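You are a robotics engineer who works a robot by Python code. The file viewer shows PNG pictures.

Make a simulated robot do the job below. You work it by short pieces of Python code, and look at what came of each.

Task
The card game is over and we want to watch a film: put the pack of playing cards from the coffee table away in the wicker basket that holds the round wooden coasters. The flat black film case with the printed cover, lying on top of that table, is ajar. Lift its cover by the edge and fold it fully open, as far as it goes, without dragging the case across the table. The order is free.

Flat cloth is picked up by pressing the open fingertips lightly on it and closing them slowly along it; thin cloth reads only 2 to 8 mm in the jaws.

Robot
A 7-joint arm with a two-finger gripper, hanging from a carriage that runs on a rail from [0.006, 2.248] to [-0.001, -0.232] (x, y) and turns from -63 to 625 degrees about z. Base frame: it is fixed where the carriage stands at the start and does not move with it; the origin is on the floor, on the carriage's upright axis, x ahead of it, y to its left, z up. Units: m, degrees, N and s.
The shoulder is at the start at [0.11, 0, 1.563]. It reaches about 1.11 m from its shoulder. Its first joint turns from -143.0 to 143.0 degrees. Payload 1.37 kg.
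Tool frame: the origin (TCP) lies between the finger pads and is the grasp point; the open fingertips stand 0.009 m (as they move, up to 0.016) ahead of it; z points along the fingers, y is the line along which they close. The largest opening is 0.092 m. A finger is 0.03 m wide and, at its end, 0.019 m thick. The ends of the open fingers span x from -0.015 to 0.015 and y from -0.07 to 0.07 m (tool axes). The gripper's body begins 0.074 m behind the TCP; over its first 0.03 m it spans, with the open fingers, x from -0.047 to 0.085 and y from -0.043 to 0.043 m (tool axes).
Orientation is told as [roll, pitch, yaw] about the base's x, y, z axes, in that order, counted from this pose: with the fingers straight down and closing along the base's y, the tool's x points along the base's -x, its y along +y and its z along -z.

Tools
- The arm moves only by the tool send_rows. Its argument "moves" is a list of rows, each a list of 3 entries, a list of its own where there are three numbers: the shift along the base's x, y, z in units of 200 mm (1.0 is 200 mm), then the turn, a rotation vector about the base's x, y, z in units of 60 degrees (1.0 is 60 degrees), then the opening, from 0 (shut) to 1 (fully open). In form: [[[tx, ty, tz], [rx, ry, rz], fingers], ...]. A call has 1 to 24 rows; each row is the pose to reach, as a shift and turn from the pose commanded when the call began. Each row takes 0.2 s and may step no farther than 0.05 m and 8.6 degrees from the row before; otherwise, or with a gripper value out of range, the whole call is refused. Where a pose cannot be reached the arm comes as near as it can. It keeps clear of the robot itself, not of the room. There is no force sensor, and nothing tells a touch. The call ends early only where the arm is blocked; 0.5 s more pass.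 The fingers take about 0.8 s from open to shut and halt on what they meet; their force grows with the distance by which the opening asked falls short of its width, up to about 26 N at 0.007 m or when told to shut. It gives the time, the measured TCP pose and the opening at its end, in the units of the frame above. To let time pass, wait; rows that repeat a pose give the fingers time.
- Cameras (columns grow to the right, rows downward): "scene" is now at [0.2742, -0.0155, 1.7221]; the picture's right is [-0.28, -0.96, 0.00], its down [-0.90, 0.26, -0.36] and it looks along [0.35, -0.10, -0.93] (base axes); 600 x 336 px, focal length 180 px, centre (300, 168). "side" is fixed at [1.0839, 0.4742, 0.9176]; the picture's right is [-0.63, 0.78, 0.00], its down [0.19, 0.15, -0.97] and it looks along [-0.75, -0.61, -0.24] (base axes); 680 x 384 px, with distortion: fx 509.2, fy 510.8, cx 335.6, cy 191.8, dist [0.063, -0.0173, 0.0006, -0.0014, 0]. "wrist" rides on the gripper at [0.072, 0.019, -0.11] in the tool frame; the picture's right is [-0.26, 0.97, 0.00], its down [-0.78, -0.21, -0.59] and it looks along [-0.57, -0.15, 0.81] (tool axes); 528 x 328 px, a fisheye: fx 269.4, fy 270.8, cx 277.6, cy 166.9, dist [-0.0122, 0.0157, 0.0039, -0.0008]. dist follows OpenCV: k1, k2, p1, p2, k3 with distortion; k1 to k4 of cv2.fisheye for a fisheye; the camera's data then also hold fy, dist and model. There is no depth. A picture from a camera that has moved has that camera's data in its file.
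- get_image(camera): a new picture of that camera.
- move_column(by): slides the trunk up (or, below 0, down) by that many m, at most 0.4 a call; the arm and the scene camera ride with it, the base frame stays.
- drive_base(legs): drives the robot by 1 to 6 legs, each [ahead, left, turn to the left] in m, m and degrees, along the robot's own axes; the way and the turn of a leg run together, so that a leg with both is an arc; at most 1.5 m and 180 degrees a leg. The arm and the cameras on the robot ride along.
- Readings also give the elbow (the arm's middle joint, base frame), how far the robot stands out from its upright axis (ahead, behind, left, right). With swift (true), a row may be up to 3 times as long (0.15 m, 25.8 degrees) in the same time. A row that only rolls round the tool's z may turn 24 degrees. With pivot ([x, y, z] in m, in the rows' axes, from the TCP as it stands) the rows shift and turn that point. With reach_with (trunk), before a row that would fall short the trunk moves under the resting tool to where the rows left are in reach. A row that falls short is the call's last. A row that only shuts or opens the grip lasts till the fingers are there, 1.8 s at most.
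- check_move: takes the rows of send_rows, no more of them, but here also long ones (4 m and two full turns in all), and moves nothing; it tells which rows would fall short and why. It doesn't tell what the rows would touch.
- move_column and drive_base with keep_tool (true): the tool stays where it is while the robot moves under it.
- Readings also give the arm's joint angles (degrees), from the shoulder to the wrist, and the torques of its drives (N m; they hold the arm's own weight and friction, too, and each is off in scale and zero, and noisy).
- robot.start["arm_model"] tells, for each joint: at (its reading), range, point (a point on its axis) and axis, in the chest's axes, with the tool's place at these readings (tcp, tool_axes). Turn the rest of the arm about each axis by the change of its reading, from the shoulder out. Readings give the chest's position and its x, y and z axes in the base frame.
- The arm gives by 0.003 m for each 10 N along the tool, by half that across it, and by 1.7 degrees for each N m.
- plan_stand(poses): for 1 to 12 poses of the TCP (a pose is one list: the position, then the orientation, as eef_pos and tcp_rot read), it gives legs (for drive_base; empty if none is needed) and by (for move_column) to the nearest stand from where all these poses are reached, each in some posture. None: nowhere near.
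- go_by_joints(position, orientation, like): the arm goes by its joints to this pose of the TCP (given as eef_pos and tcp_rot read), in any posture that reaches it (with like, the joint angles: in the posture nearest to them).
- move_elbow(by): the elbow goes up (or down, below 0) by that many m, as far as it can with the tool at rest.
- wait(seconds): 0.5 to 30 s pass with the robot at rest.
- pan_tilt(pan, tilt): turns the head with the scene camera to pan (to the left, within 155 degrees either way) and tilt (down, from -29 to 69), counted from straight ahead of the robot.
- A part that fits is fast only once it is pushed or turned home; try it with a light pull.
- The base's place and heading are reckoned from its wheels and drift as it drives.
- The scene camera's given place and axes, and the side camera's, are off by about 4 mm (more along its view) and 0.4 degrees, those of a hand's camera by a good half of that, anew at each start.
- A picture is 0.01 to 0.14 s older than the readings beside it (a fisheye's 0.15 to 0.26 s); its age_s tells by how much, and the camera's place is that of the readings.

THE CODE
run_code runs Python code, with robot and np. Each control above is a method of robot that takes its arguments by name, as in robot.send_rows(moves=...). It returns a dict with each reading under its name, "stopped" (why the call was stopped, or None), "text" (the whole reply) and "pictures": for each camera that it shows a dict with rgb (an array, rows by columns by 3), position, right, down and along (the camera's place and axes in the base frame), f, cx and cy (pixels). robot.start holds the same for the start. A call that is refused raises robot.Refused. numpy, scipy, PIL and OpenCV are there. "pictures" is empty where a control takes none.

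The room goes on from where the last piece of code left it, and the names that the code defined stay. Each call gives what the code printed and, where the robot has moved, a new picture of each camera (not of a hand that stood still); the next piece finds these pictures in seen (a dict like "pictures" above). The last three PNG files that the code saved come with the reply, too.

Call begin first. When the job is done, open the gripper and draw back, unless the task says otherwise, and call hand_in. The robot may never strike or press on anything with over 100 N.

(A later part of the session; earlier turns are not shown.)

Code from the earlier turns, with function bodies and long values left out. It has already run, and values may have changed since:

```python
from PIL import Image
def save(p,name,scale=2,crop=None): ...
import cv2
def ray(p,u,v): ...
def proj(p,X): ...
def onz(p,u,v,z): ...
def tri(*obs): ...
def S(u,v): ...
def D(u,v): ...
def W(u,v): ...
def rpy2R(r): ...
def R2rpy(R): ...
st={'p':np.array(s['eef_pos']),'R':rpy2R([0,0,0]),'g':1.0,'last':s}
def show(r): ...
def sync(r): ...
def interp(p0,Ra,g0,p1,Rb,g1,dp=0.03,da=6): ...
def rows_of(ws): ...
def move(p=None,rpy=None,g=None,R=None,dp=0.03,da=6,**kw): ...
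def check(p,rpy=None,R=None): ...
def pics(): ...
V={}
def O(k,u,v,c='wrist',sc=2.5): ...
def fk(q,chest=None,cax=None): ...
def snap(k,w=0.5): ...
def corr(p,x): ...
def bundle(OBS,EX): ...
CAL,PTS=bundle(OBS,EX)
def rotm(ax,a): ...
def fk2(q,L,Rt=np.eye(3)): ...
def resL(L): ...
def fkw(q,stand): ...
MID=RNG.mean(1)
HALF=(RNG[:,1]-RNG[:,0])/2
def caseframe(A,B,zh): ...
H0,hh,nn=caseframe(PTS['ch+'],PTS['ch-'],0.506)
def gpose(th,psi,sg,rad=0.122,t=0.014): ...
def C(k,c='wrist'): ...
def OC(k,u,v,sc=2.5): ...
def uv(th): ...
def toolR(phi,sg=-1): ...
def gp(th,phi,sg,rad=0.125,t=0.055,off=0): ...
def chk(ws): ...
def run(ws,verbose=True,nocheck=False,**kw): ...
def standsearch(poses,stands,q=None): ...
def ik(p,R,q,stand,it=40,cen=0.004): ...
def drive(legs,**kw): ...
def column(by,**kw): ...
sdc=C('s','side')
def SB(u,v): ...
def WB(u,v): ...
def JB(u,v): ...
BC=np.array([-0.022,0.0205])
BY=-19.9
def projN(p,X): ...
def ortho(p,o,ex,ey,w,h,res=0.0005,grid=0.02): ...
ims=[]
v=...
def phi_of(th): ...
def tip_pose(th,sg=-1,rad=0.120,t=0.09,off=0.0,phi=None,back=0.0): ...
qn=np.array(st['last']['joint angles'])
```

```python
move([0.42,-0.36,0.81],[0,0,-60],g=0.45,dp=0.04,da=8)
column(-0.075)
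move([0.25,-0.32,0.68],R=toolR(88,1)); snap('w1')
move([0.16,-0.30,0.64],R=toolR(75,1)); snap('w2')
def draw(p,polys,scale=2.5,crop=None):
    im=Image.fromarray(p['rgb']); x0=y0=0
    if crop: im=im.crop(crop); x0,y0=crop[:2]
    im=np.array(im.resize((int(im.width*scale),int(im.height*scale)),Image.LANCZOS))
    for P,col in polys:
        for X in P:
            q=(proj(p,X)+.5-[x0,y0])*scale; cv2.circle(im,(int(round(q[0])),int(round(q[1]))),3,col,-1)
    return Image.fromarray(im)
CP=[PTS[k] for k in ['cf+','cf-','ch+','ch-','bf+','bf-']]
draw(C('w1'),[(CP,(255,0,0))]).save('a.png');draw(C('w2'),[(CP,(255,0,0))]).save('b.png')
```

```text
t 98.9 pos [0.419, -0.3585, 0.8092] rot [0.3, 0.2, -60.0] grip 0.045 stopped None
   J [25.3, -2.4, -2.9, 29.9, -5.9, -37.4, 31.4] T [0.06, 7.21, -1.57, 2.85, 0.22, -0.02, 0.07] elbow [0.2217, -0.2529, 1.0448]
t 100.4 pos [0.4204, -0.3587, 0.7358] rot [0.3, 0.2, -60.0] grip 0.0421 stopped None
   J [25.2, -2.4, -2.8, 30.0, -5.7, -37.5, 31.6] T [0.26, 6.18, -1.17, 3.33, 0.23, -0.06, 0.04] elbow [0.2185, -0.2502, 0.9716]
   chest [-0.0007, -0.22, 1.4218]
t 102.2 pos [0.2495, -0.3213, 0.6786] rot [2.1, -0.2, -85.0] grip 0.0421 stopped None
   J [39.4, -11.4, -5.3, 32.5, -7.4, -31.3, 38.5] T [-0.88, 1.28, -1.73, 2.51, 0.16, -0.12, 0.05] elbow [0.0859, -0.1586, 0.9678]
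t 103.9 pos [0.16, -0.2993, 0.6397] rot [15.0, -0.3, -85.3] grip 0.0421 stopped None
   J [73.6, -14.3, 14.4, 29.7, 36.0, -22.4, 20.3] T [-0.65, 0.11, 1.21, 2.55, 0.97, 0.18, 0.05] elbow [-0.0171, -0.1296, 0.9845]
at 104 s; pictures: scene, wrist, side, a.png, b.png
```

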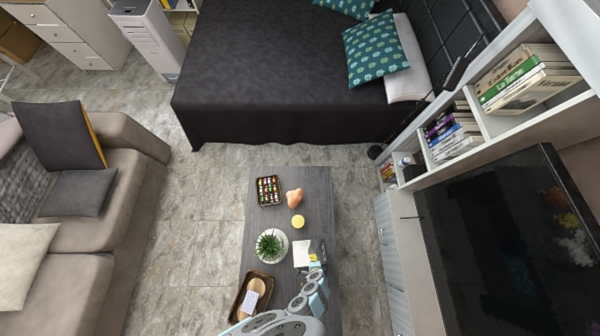

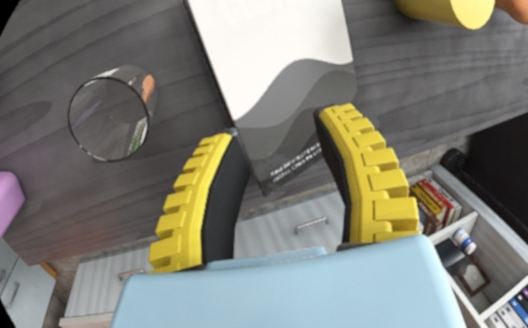

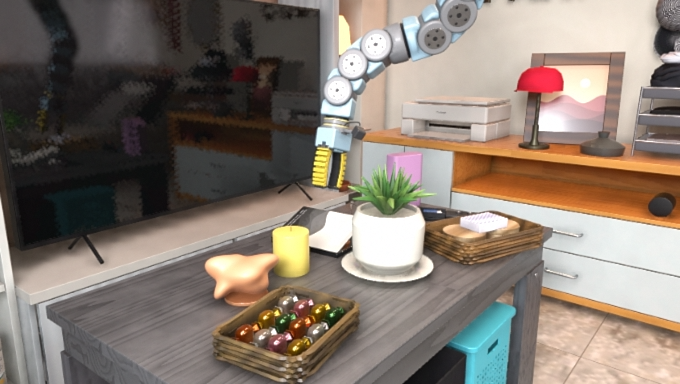

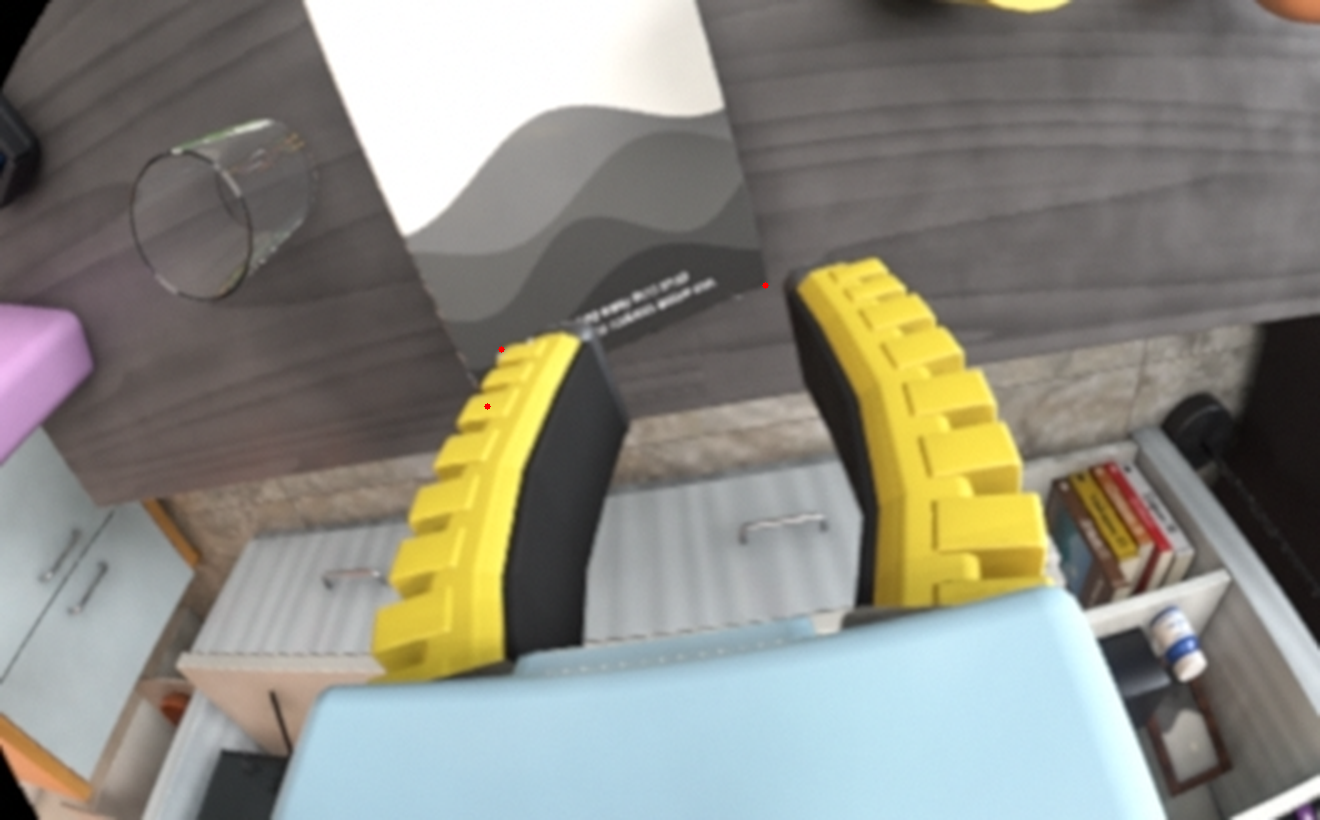

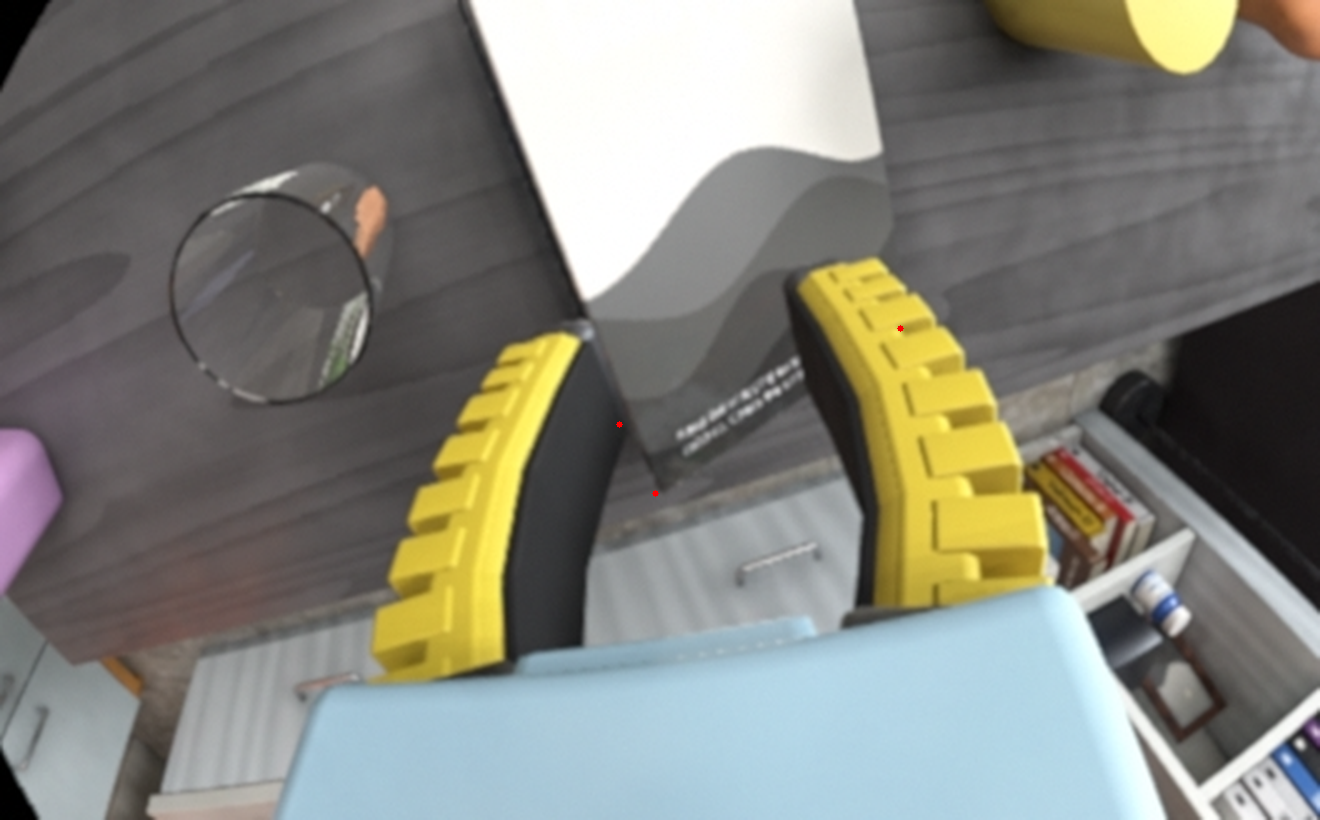

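```python
G,e=tri(OC('w1',192,225),OC('w2',271,298),OC('e',1150,423),OC('f',1137,416));print('glass',G,e,np.linalg.norm(onz(*OC('w2',171,290),G[2])-onz(*OC('w2',372,305),G[2])))
print('wv_f',tri(OC('w1',405,238),OC('w2',587,301),OC('c',767,216)),'wv_h',tri(OC('w1',724,109),OC('w2',884,153),OC('d',794,216),OC('e',709,418)))
print('cf-',tri(OC('w2',662,493),OC('e',956,229),OC('c',563,287)))
def hand_pts(p,R,op=0.042):
    P=[]
    for x in np.linspace(-0.047,0.085,14):
        for y in (-0.043,0,0.043):
            for z in (-0.074,-0.09,-0.104,-0.13): P.append([x,y,z])
    for x in (-0.015,0,0.015):
        for z,y in [(0.016,op/2+0.016),(0,op/2+0.024),(-0.02,op/4+0.038),(-0.04,0.052),(-0.06,0.052)]:
            P+= [[x,y,z],[x,-y,z]]
    return np.array(P)@R.T+p
def dcyl(P,c,rad,top):
    dr=np.linalg.norm(P[:,:2]-c[:2],axis=1)-rad;dz=P[:,2]-top
    return np.where((dr<0)&(dz<0),np.maximum(dr,dz),np.hypot(np.maximum(dr,0),np.maximum(dz,0)))
for t in (0.075,0.055,0.04):
  for phi in (47,52,57):
    u,w=uv(19);R=toolR(phi,1)
    tip=H0+u*0.120+hh*t-w*0.008   # lower fingertip's inner corner
    p=tip+R[:,1]*0.021-R[:,2]*0.014
    P=hand_pts(p,R); print(t,phi,p,'glass',dcyl(P,G,0.036,G[2]).min().round(4),'minz',P[:,2].min().round(4))
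```

```text
glass [ 0.0475 -0.2696  0.5589] [0.0005 0.0025 0.0014 0.0011] 0.0685128885651941
wv_f (array([ 0.1411, -0.3064,  0.5521]), array([0.0011, 0.002 , 0.0011])) wv_h (array([ 0.2698, -0.2946,  0.5086]), array([0.0005, 0.0021, 0.0014, 0.0008]))
cf- (array([ 0.1475, -0.3888,  0.5534]), array([0.0019, 0.001 , 0.001 ]))
0.075 47 [ 0.1593 -0.312   0.5621] glass 0.0157 minz 0.5251
0.075 52 [ 0.1614 -0.3118  0.5615] glass 0.0216 minz 0.5261
0.075 57 [ 0.1635 -0.3116  0.5607] glass 0.0243 minz 0.5271
0.055 47 [ 0.161  -0.3319  0.5621] glass 0.028 minz 0.5251
0.055 52 [ 0.1631 -0.3317  0.5615] glass 0.034 minz 0.5261
0.055 57 [ 0.1651 -0.3316  0.5607] glass 0.038 minz 0.5271
0.04 47 [ 0.1622 -0.3469  0.5621] glass 0.028 minz 0.5251
0.04 52 [ 0.1643 -0.3467  0.5615] glass 0.0344 minz 0.5261
0.04 57 [ 0.1664 -0.3465  0.5607] glass 0.0404 minz 0.5271
at 104 s; pictures: none, as the robot has not moved
```

```python
TT=0.07
def low_pose(th,phi,op,gap,rad=0.120,back=0.0,t=None):
    u,w=uv(th);R=toolR(phi,1)
    tip=H0+u*rad+hh*(TT if t is None else t)-w*gap
    return tip+R[:,1]*op/2-R[:,2]*(0.013+back),R
p,R=low_pose(19,50,0.042,0.016,back=0.06); print(p,dcyl(hand_pts(p,R),G,0.036,G[2]).min())
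move(p,R=R,dp=0.02,da=5)
p,R=low_pose(19,50,0.042,0.016,back=0.025)
move(p,R=R,dp=0.012); snap('x1')
def cover_pts(th,r=0.136): 
    u,w=uv(th); return [H0+u*r+hh*t+w*0.002 for t in np.linspace(0,0.19,9)]
draw(C('x1'),[(CP,(255,0,0)),(cover_pts(19),(0,255,0))]).save('a.png')
draw(C('x1','side'),[(CP,(255,0,0))],6,(250,140,400,270)).save('b.png')
```

```text
[ 0.1206 -0.3202  0.5994] 0.021202733799320885
t 106.0 pos [0.1191, -0.3206, 0.5979] rot [40.1, -0.4, -85.7] grip 0.0421 stopped None
   J [68.8, -10.4, 19.1, 17.9, 98.4, -19.0, -32.4] T [-1.1, 1.27, 5.29, -0.42, 1.75, -0.53, -0.06] elbow [-0.078, -0.1877, 0.9651]
t 107.0 pos [0.1422, -0.3181, 0.5714] rot [40.0, -0.3, -85.4] grip 0.0421 stopped None
   J [65.6, -9.3, 15.6, 16.5, 94.4, -18.3, -34.2] T [-1.45, 0.68, 4.72, 0.91, 1.4, -0.52, 0.0] elbow [-0.0595, -0.1954, 0.9424]
at 107 s; pictures: scene, wrist, side, a.png, b.png
```

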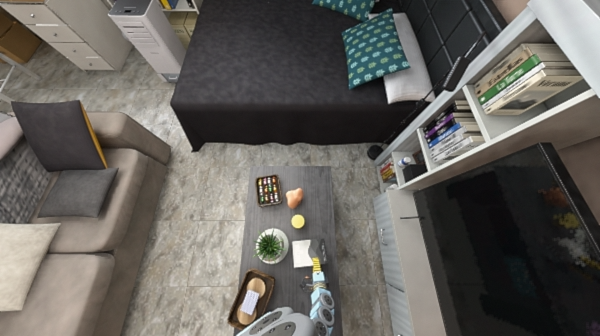

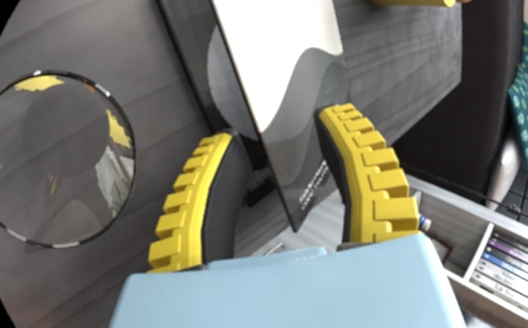

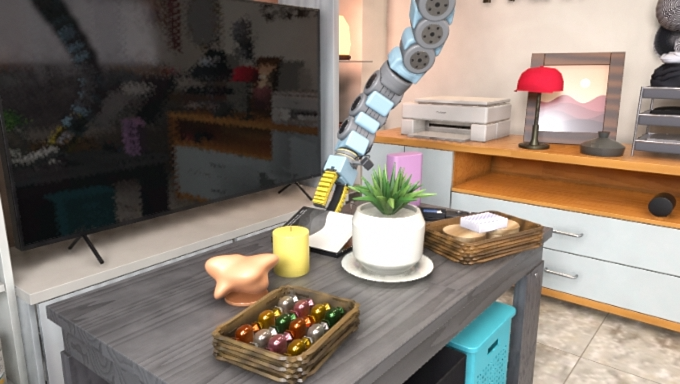

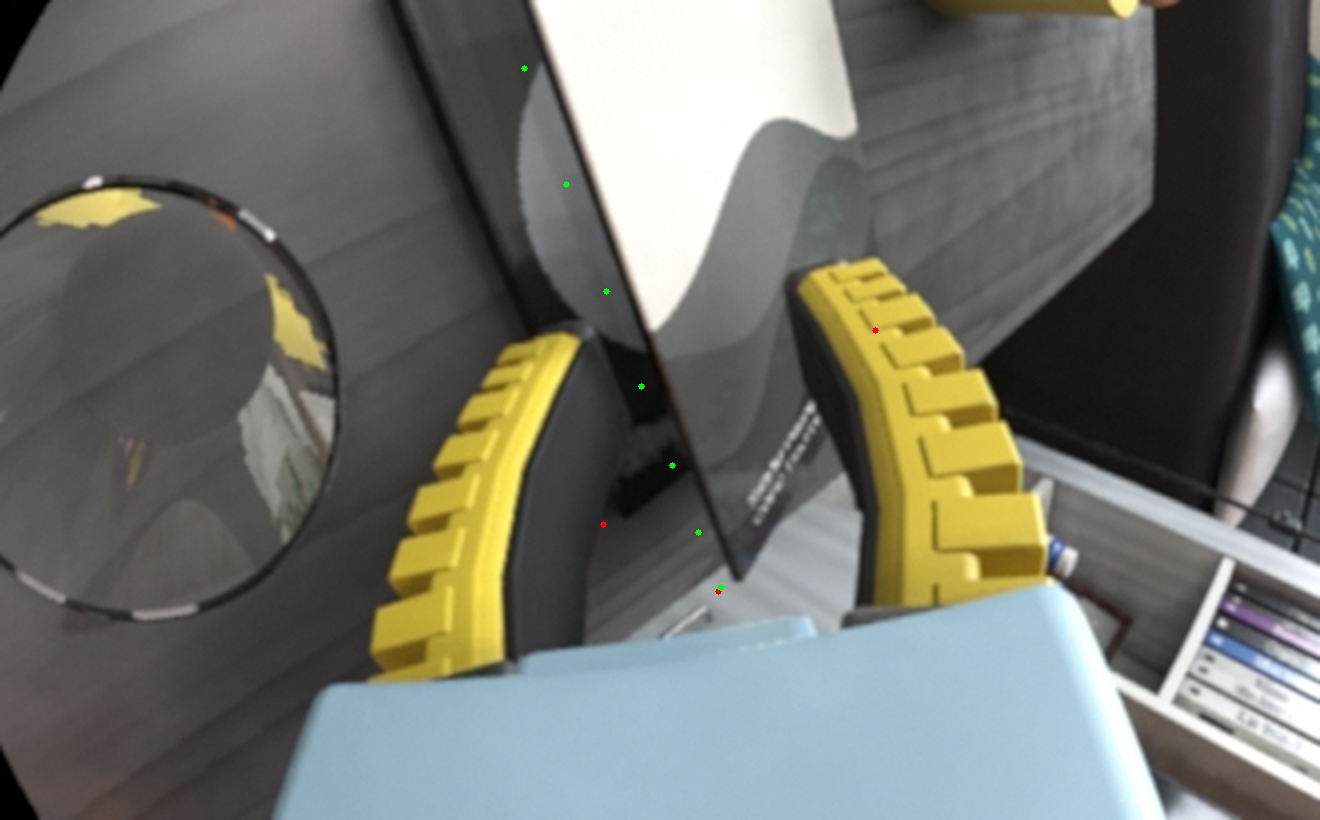

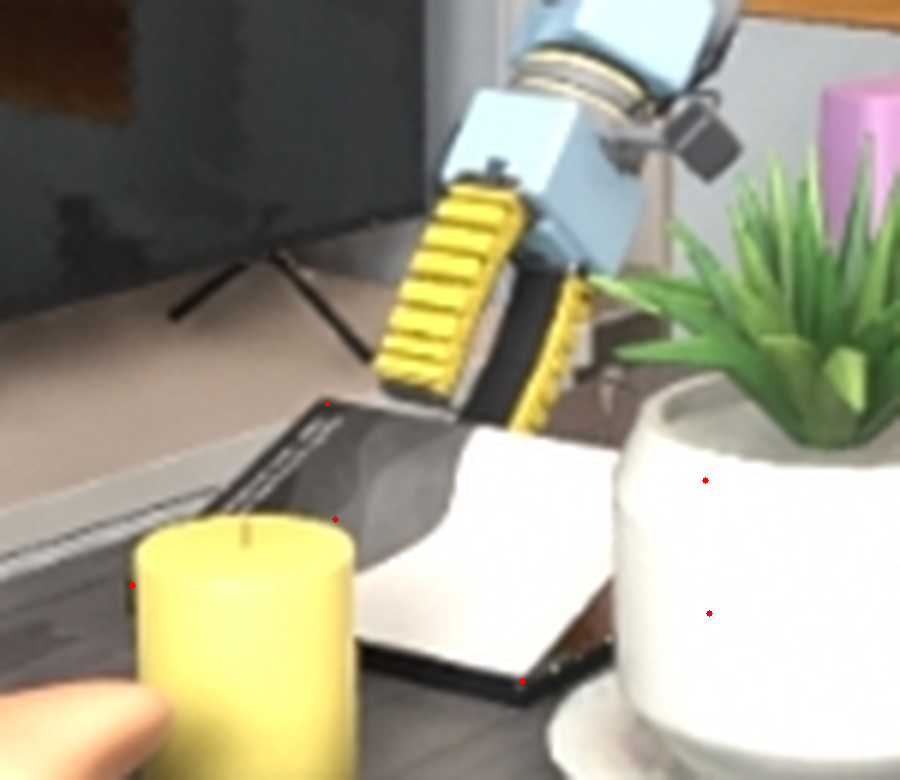

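```python
def toolpts(k,op=0.042):
    r=V[k]['r'];R=rpy2R(r['tcp_rot']);p=np.array(r['eef_pos'])
    P=[[x,sy*y,z] for x in(-0.015,0.015) for sy in(1,-1) for y,z in[(op/2,0.013),(op/2+0.018,0.015)]]+[[0,0,0],[0.072,0.019,-0.11]]
    return np.array(P)@R.T+p
ims=[]
for k in ['x1','w2','g0.45']:
    c=proj(sdc,V[k]['r']['eef_pos']).astype(int)
    ims.append(np.array(draw(C(k,'side'),[(toolpts(k),(255,0,0))],5,(c[0]-45,c[1]-75,c[0]+55,c[1]+25))))
Image.fromarray(np.hstack(ims)).save('a.png')
for k in ['x1','w2','w1','c','e']:
    r=V[k]['r'];R=rpy2R(r['tcp_rot']);p=np.array(r['eef_pos']);w=V[k]['wrist']
    print(k,R.T@(w['position']-p),R.T@w['along'],R.T@w['right'],r['eef_pos'],r['tcp_rot'])
# fingertips in the tool frame as seen by the wrist camera
r=V['x1']['r'];R=rpy2R(r['tcp_rot']);p=np.array(r['eef_pos'])
for u,v in [(593,325),(629,428),(784,276)]:
    o,d=ray(*OC('x1',u,v)); o=R.T@(o-p);d=R.T@d; print(o+d*(0.013-o[2])/d[2])
print(tri(OC('x1',653,331),OC('w2',587,301)),tri(OC('x1',857,133),OC('w2',884,153)),tri(OC('x1',741,580),OC('w2',662,493)))
```

```text
x1 [ 0.072   0.0199 -0.1101] [-0.5675 -0.1536  0.8089] [-0.2619  0.9651 -0.0005] [0.1422, -0.318, 0.5715] [39.9, -0.4, -85.5]
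w2 [ 0.0727  0.0185 -0.1104] [-0.5715 -0.1513  0.8065] [-0.2591  0.9659 -0.0024] [0.1595, -0.2992, 0.6399] [14.7, -0.3, -85.3]
w1 [ 0.073   0.0189 -0.1115] [-0.5672 -0.154   0.809 ] [-0.2618  0.9651  0.0002] [0.2499, -0.3213, 0.6787] [1.9, -0.4, -84.9]
c [ 0.0708  0.0187 -0.1083] [-0.5668 -0.1544  0.8093] [-0.2629  0.9648  0.0001] [0.1298, -0.3288, 0.6808] [0.0, -0.1, 0.0]
e [ 0.0724  0.0215 -0.1101] [-0.5681 -0.1555  0.8081] [-0.2636  0.9646  0.0003] [0.242, -0.4181, 0.6802] [0.0, 0.1, 90.0]
[ 0.0189 -0.0171  0.013 ]
[-0.0081 -0.0183  0.013 ]
[0.0194 0.0229 0.013 ]
(array([ 0.1432, -0.3021,  0.5612]), array([0.0002, 0.0002])) (array([ 0.2693, -0.2932,  0.5139]), array([0.0004, 0.0004])) (array([ 0.1496, -0.3813,  0.5614]), array([0.0009, 0.0009]))
at 107 s; pictures: a.png
```

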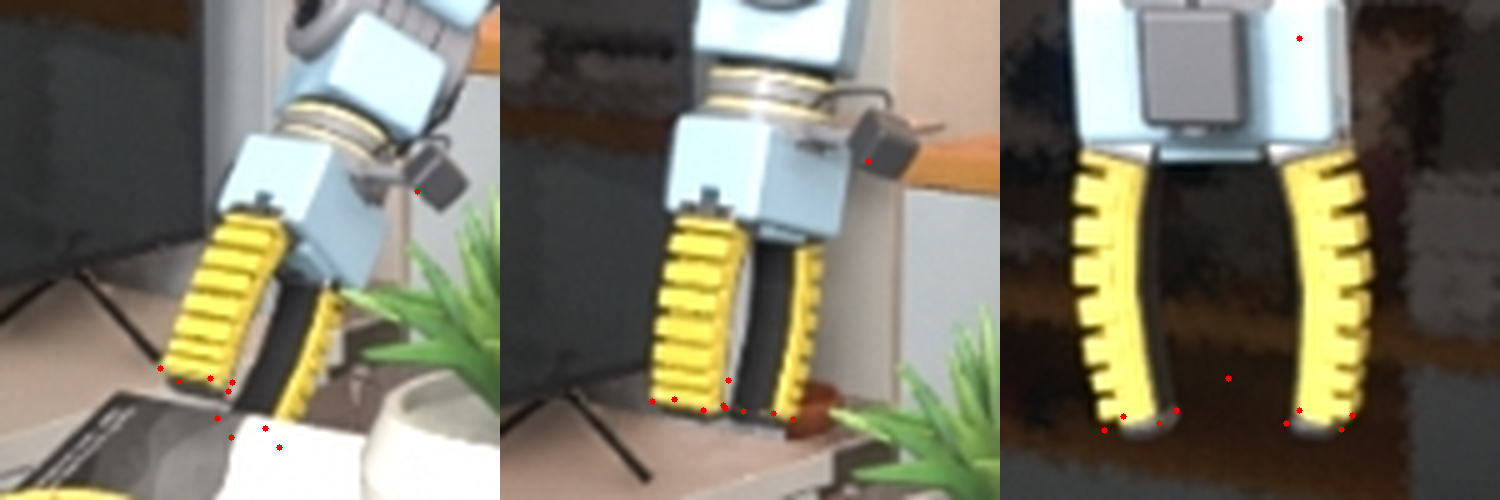

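```python
p,R=low_pose(19,50,0.042,0.011,back=0.0,rad=0.119)
move(p,R=R,dp=0.007); snap('x2')
ws=[]
for th in np.arange(21,34.1,1.5):
    p,R=low_pose(th,50+(th-19)*0.3,0.042,0.011,rad=0.119); ws.append((p,R,0.45))
run(ws); snap('x3')
def rep(k,th):
    draw(C(k),[(CP[2:],(255,0,0)),(cover_pts(th),(0,255,0))]).save('b.png')
    draw(C(k,'side'),[(CP[2:],(255,0,0)),(cover_pts(th),(0,255,0))],6,(250,140,400,270)).save('c.png')
draw(C('x2'),[(CP,(255,0,0))]).save('a.png'); rep('x3',29)
```

```text
t 108.7 pos [0.1616, -0.3159, 0.5563] rot [39.9, -0.4, -85.5] grip 0.0421 stopped None
   J [63.7, -8.6, 13.5, 15.7, 92.0, -17.7, -35.2] T [-0.26, 0.12, 4.1, 2.06, 1.64, -0.39, -0.01] elbow [-0.0398, -0.198, 0.9328]
t 111.4 pos [0.1741, -0.3164, 0.5837] rot [35.7, -0.1, -85.6] grip 0.0421 stopped None
   J [60.5, -10.9, 14.7, 20.0, 81.7, -15.9, -15.1] T [0.19, 0.24, 3.68, 1.72, 1.59, -0.23, 0.01] elbow [-0.0511, -0.1883, 0.9511]
at 112 s; pictures: scene, wrist, side, a.png, b.png, c.png
```

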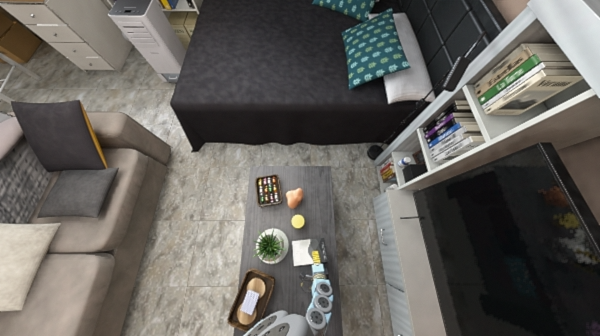

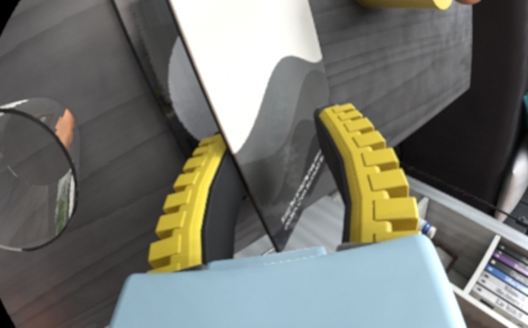

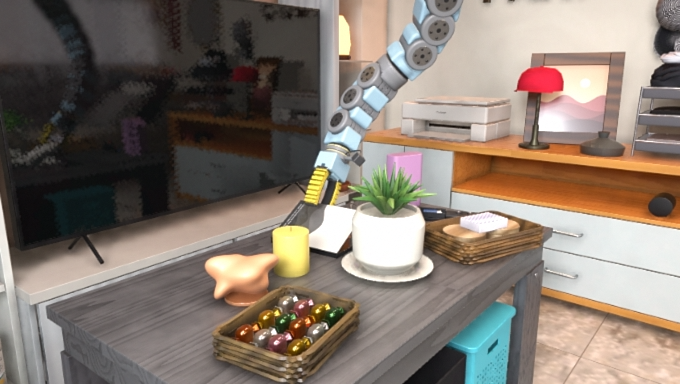

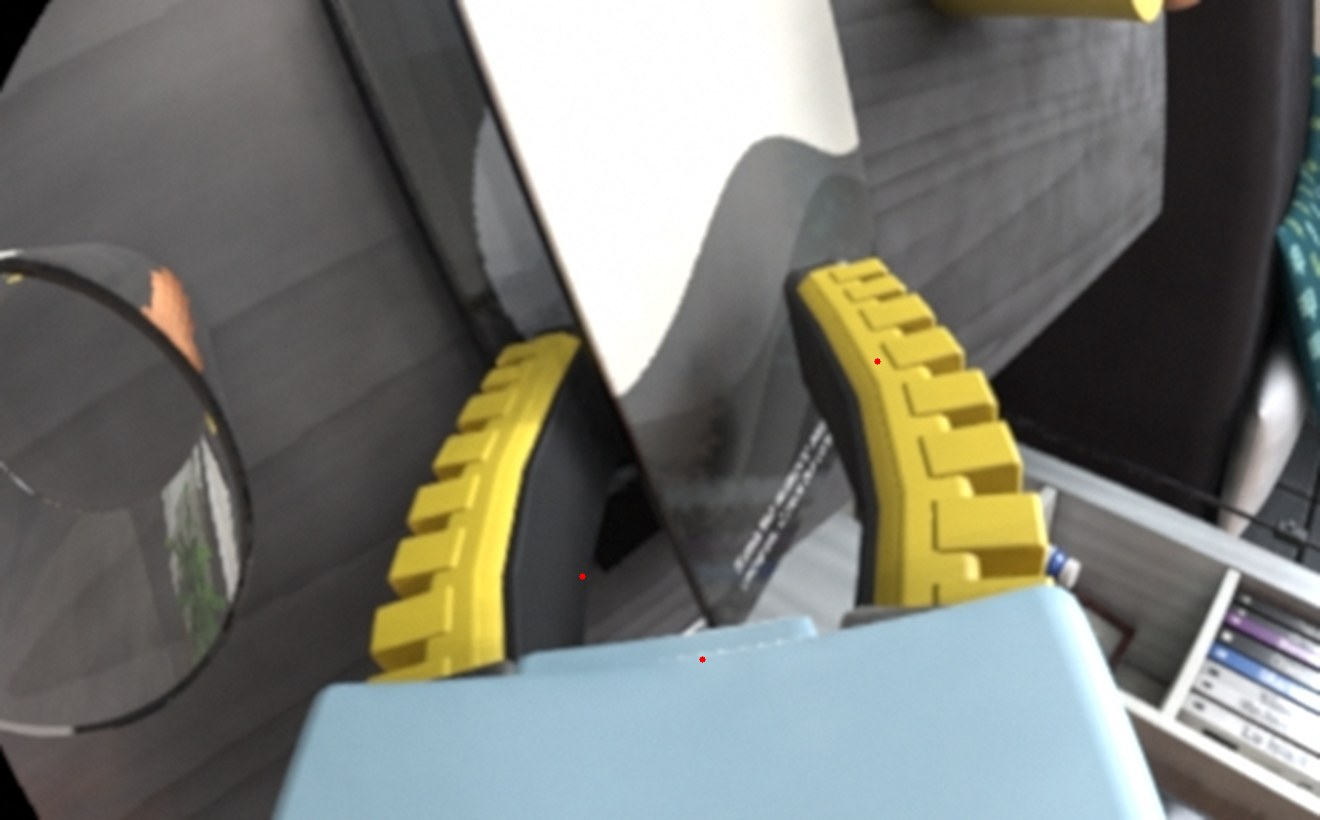

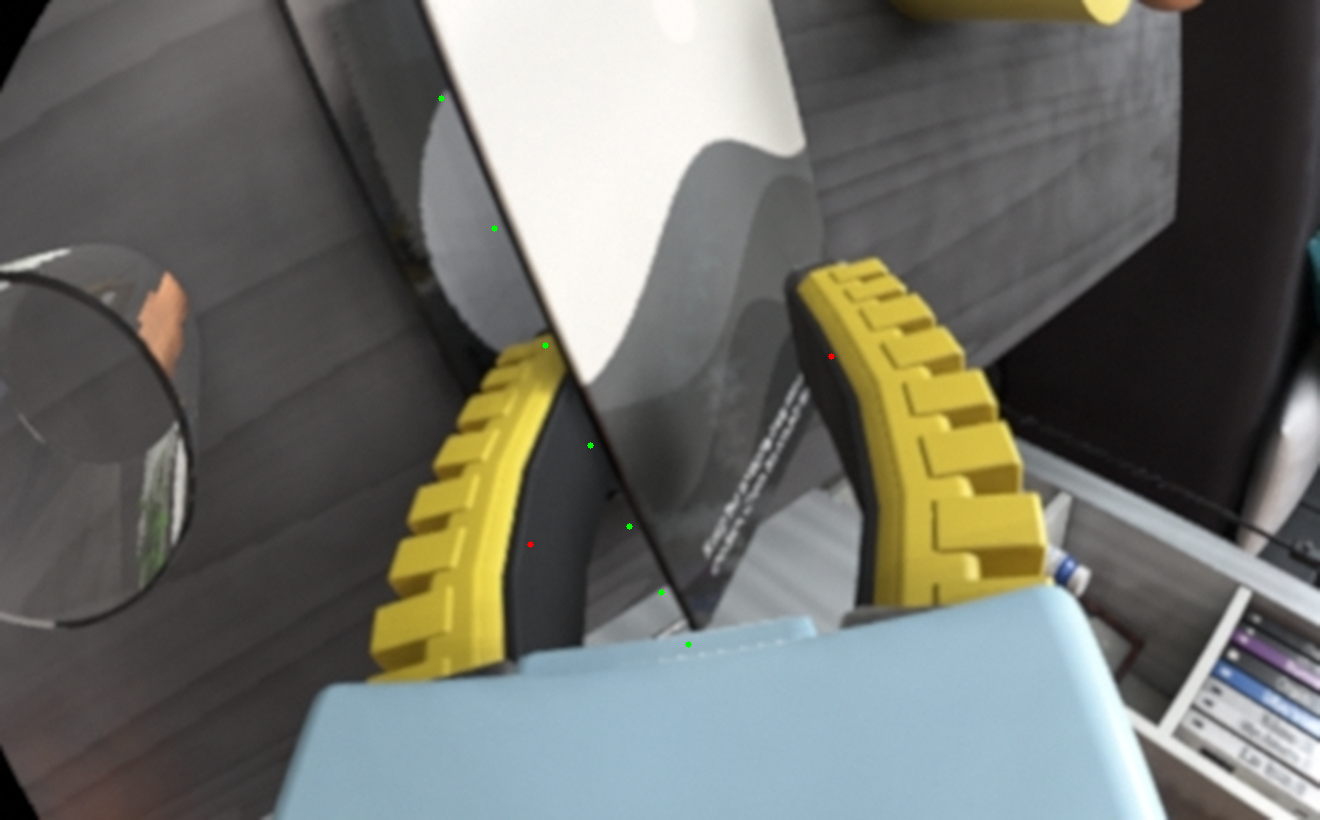

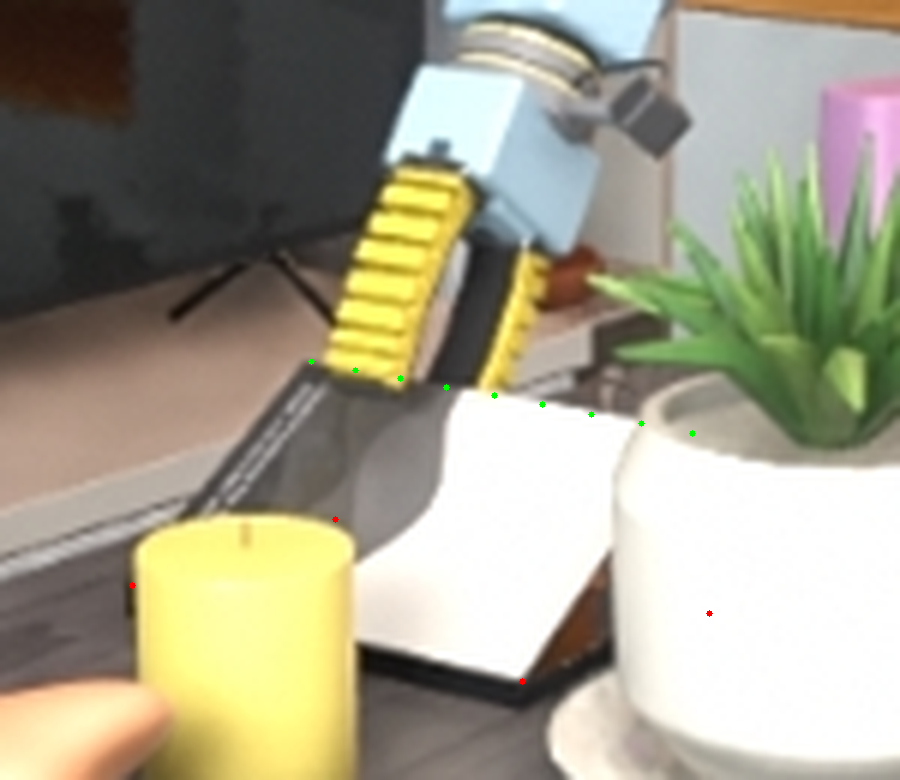

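```python
def arc(th0,th1,step=1.5,rad=0.119):
    n=int(np.ceil(abs(th1-th0)/step)); ws=[]
    for th in np.linspace(th0,th1,n+1)[1:]:
        phi=np.interp(th,[19,34,60,90,135,180],[50,54.5,66,87,120,140])
        op=np.interp(th,[34,45,65],[0.042,0.042,0.020])
        gap=np.interp(th,[34,60],[0.011,0.004])
        p,R=low_pose(th,phi,op,gap,rad=rad); ws.append((p,R,op/0.093))
    return ws
run(arc(34,48)); snap('x4'); draw(C('x4','side'),[(CP[2:],(255,0,0)),(cover_pts(45),(0,255,0))],6,(250,140,400,270)).save('a.png')
run(arc(48,62)); snap('x5'); rep('x5',61)
```

```text
t 114.2 pos [0.1962, -0.3142, 0.6103] rot [29.1, -0.5, -85.4] grip 0.0396 stopped None
   J [62.1, -12.3, 14.2, 24.5, 59.6, -16.9, 7.7] T [-1.2, 0.94, 1.9, 2.36, 1.4, 0.19, -0.01] elbow [-0.0379, -0.1746, 0.9594]
t 117.1 pos [0.2157, -0.313, 0.6247] rot [22.7, -0.2, -85.5] grip 0.0245 stopped None
   J [64.2, -12.6, 10.2, 27.5, 39.5, -20.6, 18.9] T [-0.42, 1.02, 0.42, 2.53, 1.38, 0.15, -0.03] elbow [-0.0016, -0.1572, 0.9612]
at 118 s; pictures: scene, wrist, side, a.png, b.png, c.png
```

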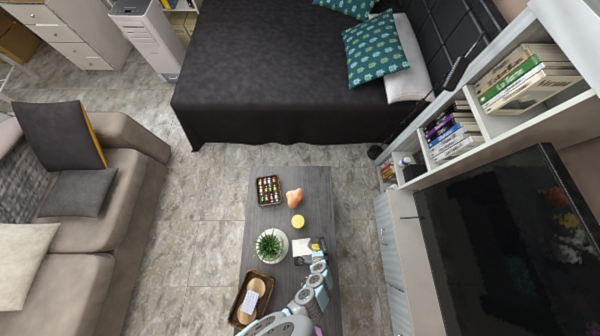

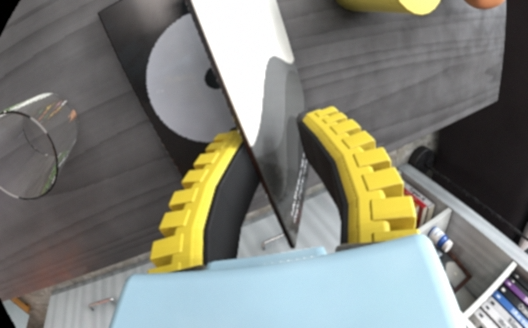

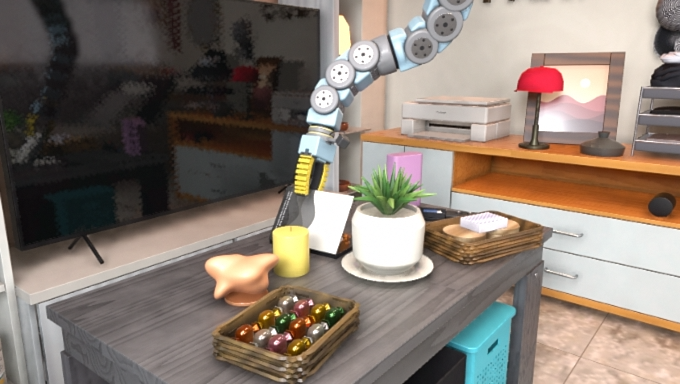

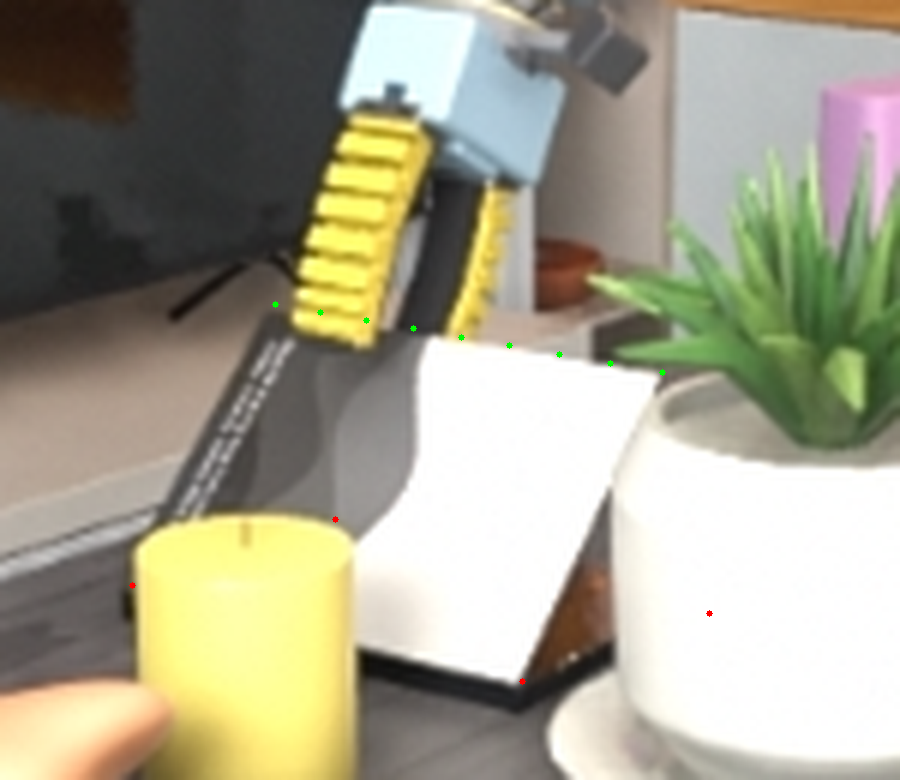

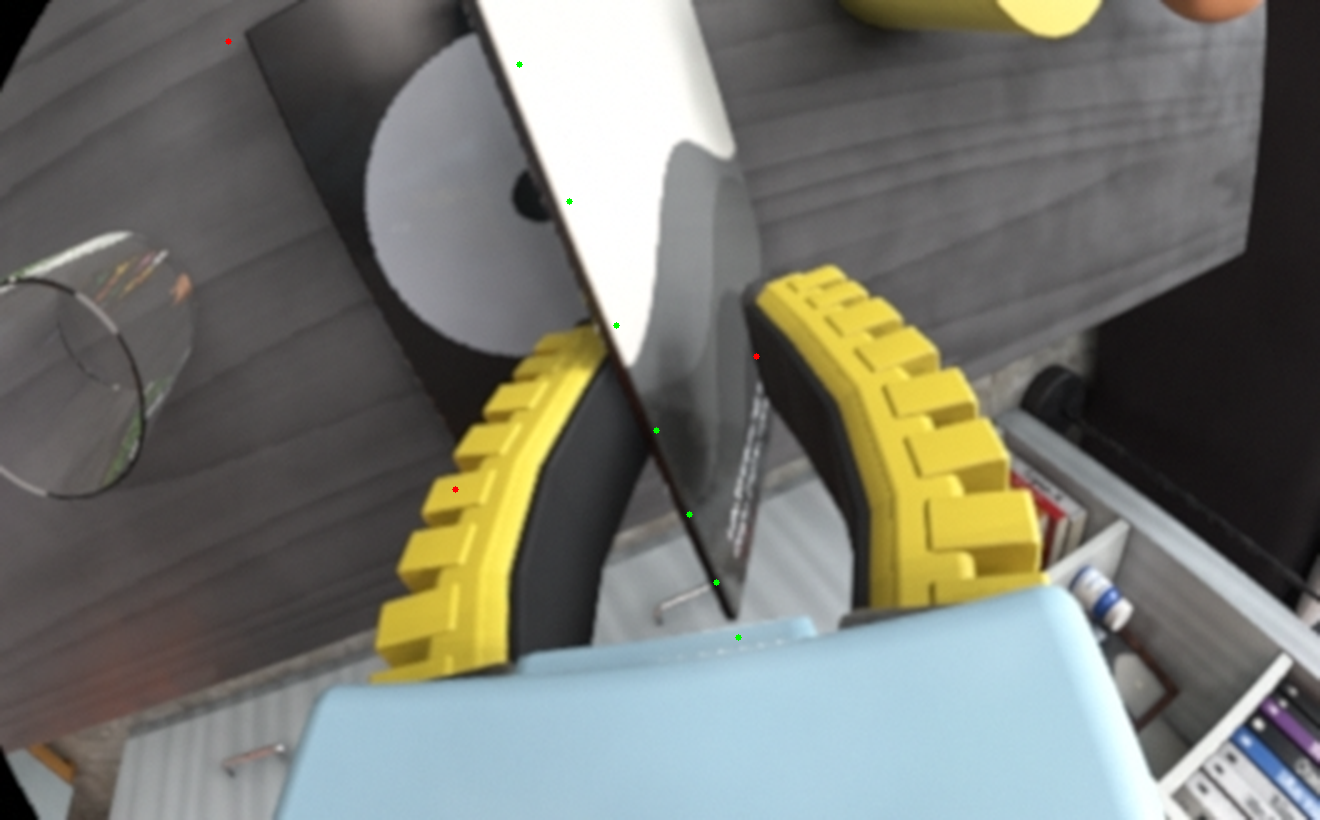

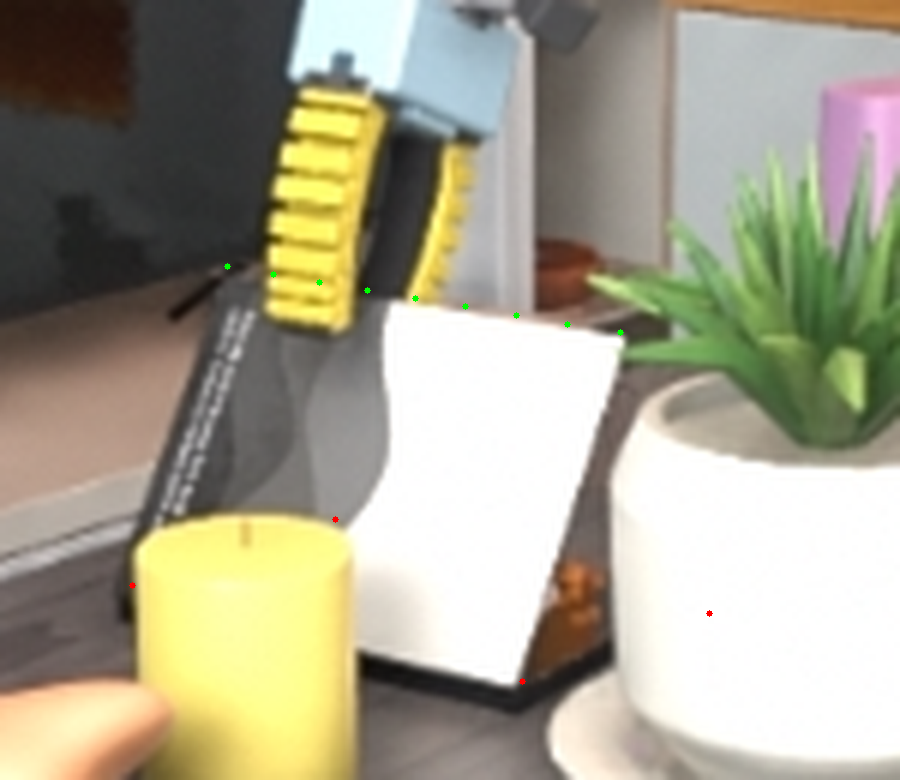

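```python
def base_shift(k):
    # position of the base's lower hinge-side edge and its lower +y edge in the side picture (rows of the steepest dark-to-light change)
    g=V[k]['side']['rgb'].astype(float).mean(2); out=[]
    for cols in [range(316,333),range(339,346)]:
        rr=[]
        for c in cols:
            r0=int(round(np.interp(c,[310,336.5,352],[252,257,249.5]))); col=g[r0-4:r0+6,c]
            i=np.argmin(col[:7]); lo=col[i]; hi=col[i:i+6].max(); mid=(lo+hi)/2
            j=i
            while j+1<len(col) and col[j+1]<mid: j+=1
            rr.append(r0-4+j+(mid-col[j])/(col[min(j+1,len(col)-1)]-col[j]+1e-6))
        out.append(round(float(np.mean(rr)),2))
    return out
for k in ['w1','x1','x2','x3','x4','x5']: print(k,base_shift(k))
print('px per 10mm along n',proj(sdc,H0+hh*0.16+nn*0.01)-proj(sdc,H0+hh*0.16))
H0_orig=H0.copy(); H0=H0+nn*0.003
run(arc(60,74)); snap('x6'); print(base_shift('x6'))
b5,b6=base_shift('x5'),base_shift('x6')
if b6[0]-b5[0]<0.6:
    run(arc(74,88)); snap('x7'); print(base_shift('x7')); rep('x7',86)
else: rep('x6',72)
```

```text
w1 [254.76, 256.13]
x1 [254.76, 256.06]
x2 [254.75, 256.12]
x3 [255.07, 256.33]
x4 [255.65, 256.37]
x5 [255.97, 256.35]
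px per 10mm along n [-2.6035  1.3441]
t 120.0 pos [0.2424, -0.3095, 0.6343] rot [14.1, 0.1, -85.5] grip 0.0214 stopped None
   J [56.3, -12.3, 0.4, 29.4, 13.4, -24.7, 26.4] T [-0.17, 1.43, -1.08, 3.01, 1.01, 0.19, -0.05] elbow [0.0548, -0.1413, 0.9548]
[256.17, 256.25]
t 122.9 pos [0.2726, -0.3074, 0.6375] rot [4.2, -0.1, -85.3] grip 0.0214 stopped None
   J [41.7, -10.3, -8.4, 29.3, -10.9, -27.5, 35.5] T [0.23, 3.16, -2.36, 2.67, 0.42, 0.06, -0.02] elbow [0.1086, -0.1436, 0.9566]
[256.29, 256.2]
at 123 s; pictures: scene, wrist, side, b.png, c.png
```

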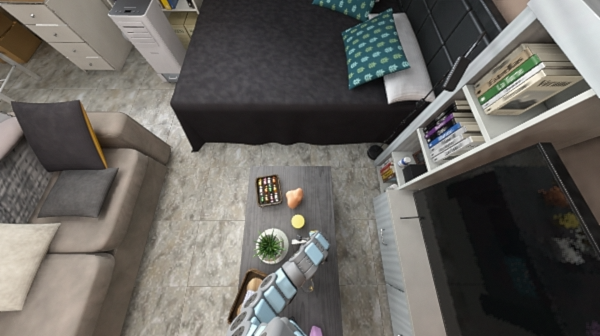

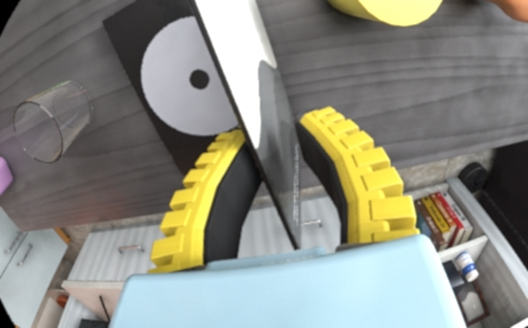

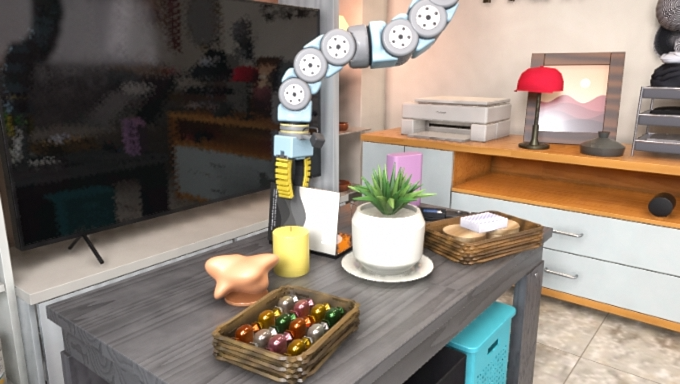

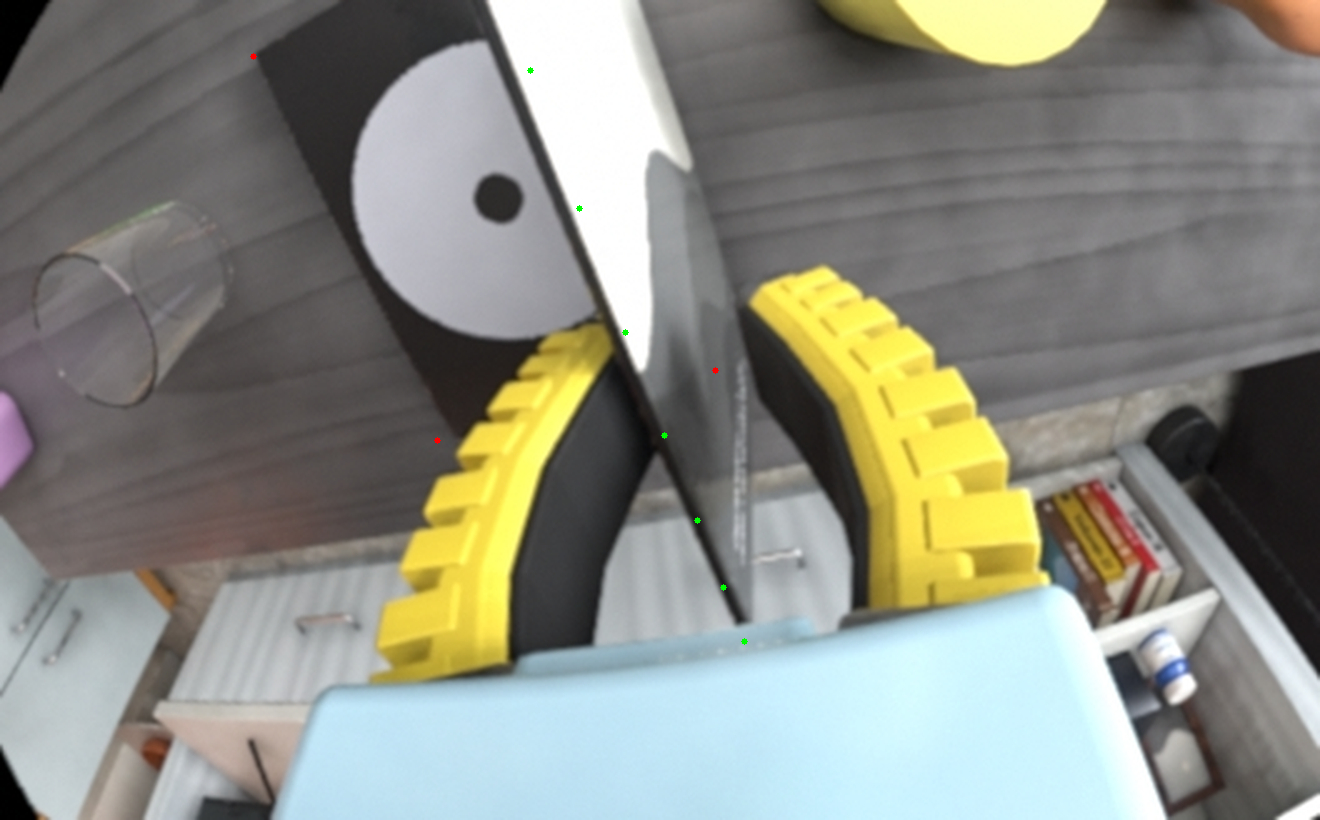

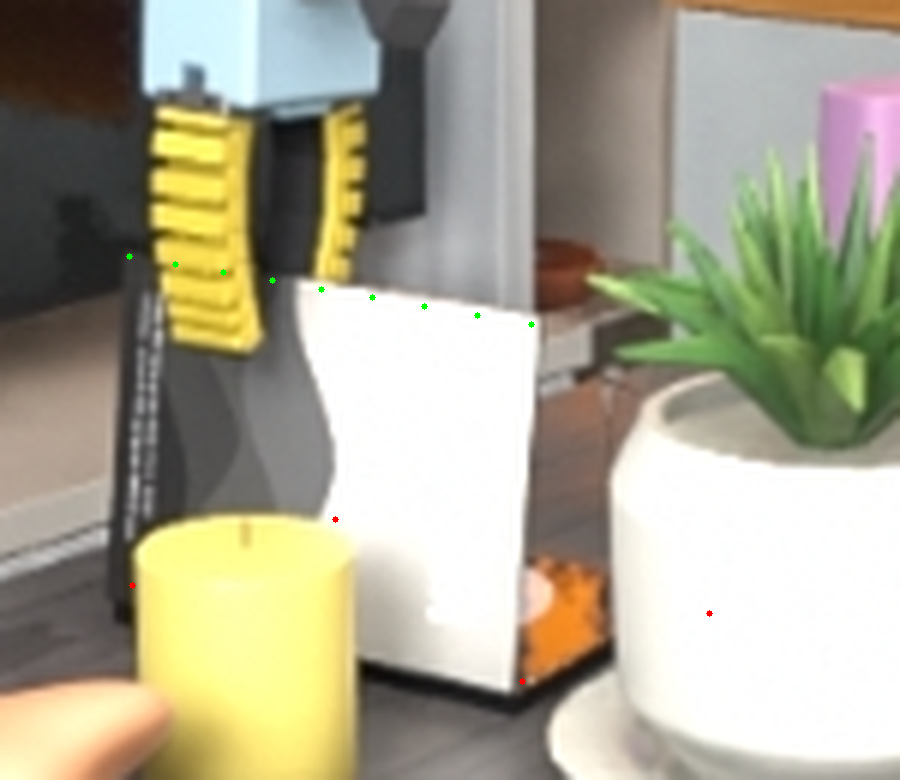

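```python
H0=H0+nn*0.002
prev=base_shift('x7'); th=87
for i,t1 in enumerate([95,102,109]):
    run(arc(th,t1)); k='y%d'%i; snap(k); b=base_shift(k); print(t1,b); th=t1
    if abs(b[0]-prev[0])>0.5 or abs(b[1]-prev[1])>0.5: print('base moved'); break
    prev=b
rep(k,th-4)
```

```text
t 125.0 pos [0.2913, -0.305, 0.6376] rot [-0.9, -0.2, -85.3] grip 0.0214 stopped None
   J [35.9, -8.6, -10.8, 28.4, -20.3, -28.8, 40.7] T [-0.66, 2.8, -4.05, 3.44, 0.01, 0.2, 0.06] elbow [0.1373, -0.1507, 0.9549]
95 [256.37, 256.16]
t 127.0 pos [0.3061, -0.3042, 0.6335] rot [-5.8, 0.0, -85.3] grip 0.0214 stopped None
   J [33.0, -6.9, -11.7, 27.1, -26.0, -30.1, 44.9] T [-0.48, 4.73, -4.55, 2.83, -0.14, -0.03, 0.04] elbow [0.169, -0.1589, 0.9546]
102 [256.48, 256.13]
t 128.9 pos [0.3202, -0.3041, 0.6294] rot [-11.2, -0.2, -85.3] grip 0.0214 stopped None
   J [31.0, -4.9, -12.1, 25.3, -30.9, -31.3, 49.5] T [0.17, 5.19, -4.15, 1.75, -0.23, -0.05, -0.04] elbow [0.1982, -0.1672, 0.9519]
109 [256.59, 256.1]
at 129 s; pictures: scene, wrist, side, b.png, c.png
```

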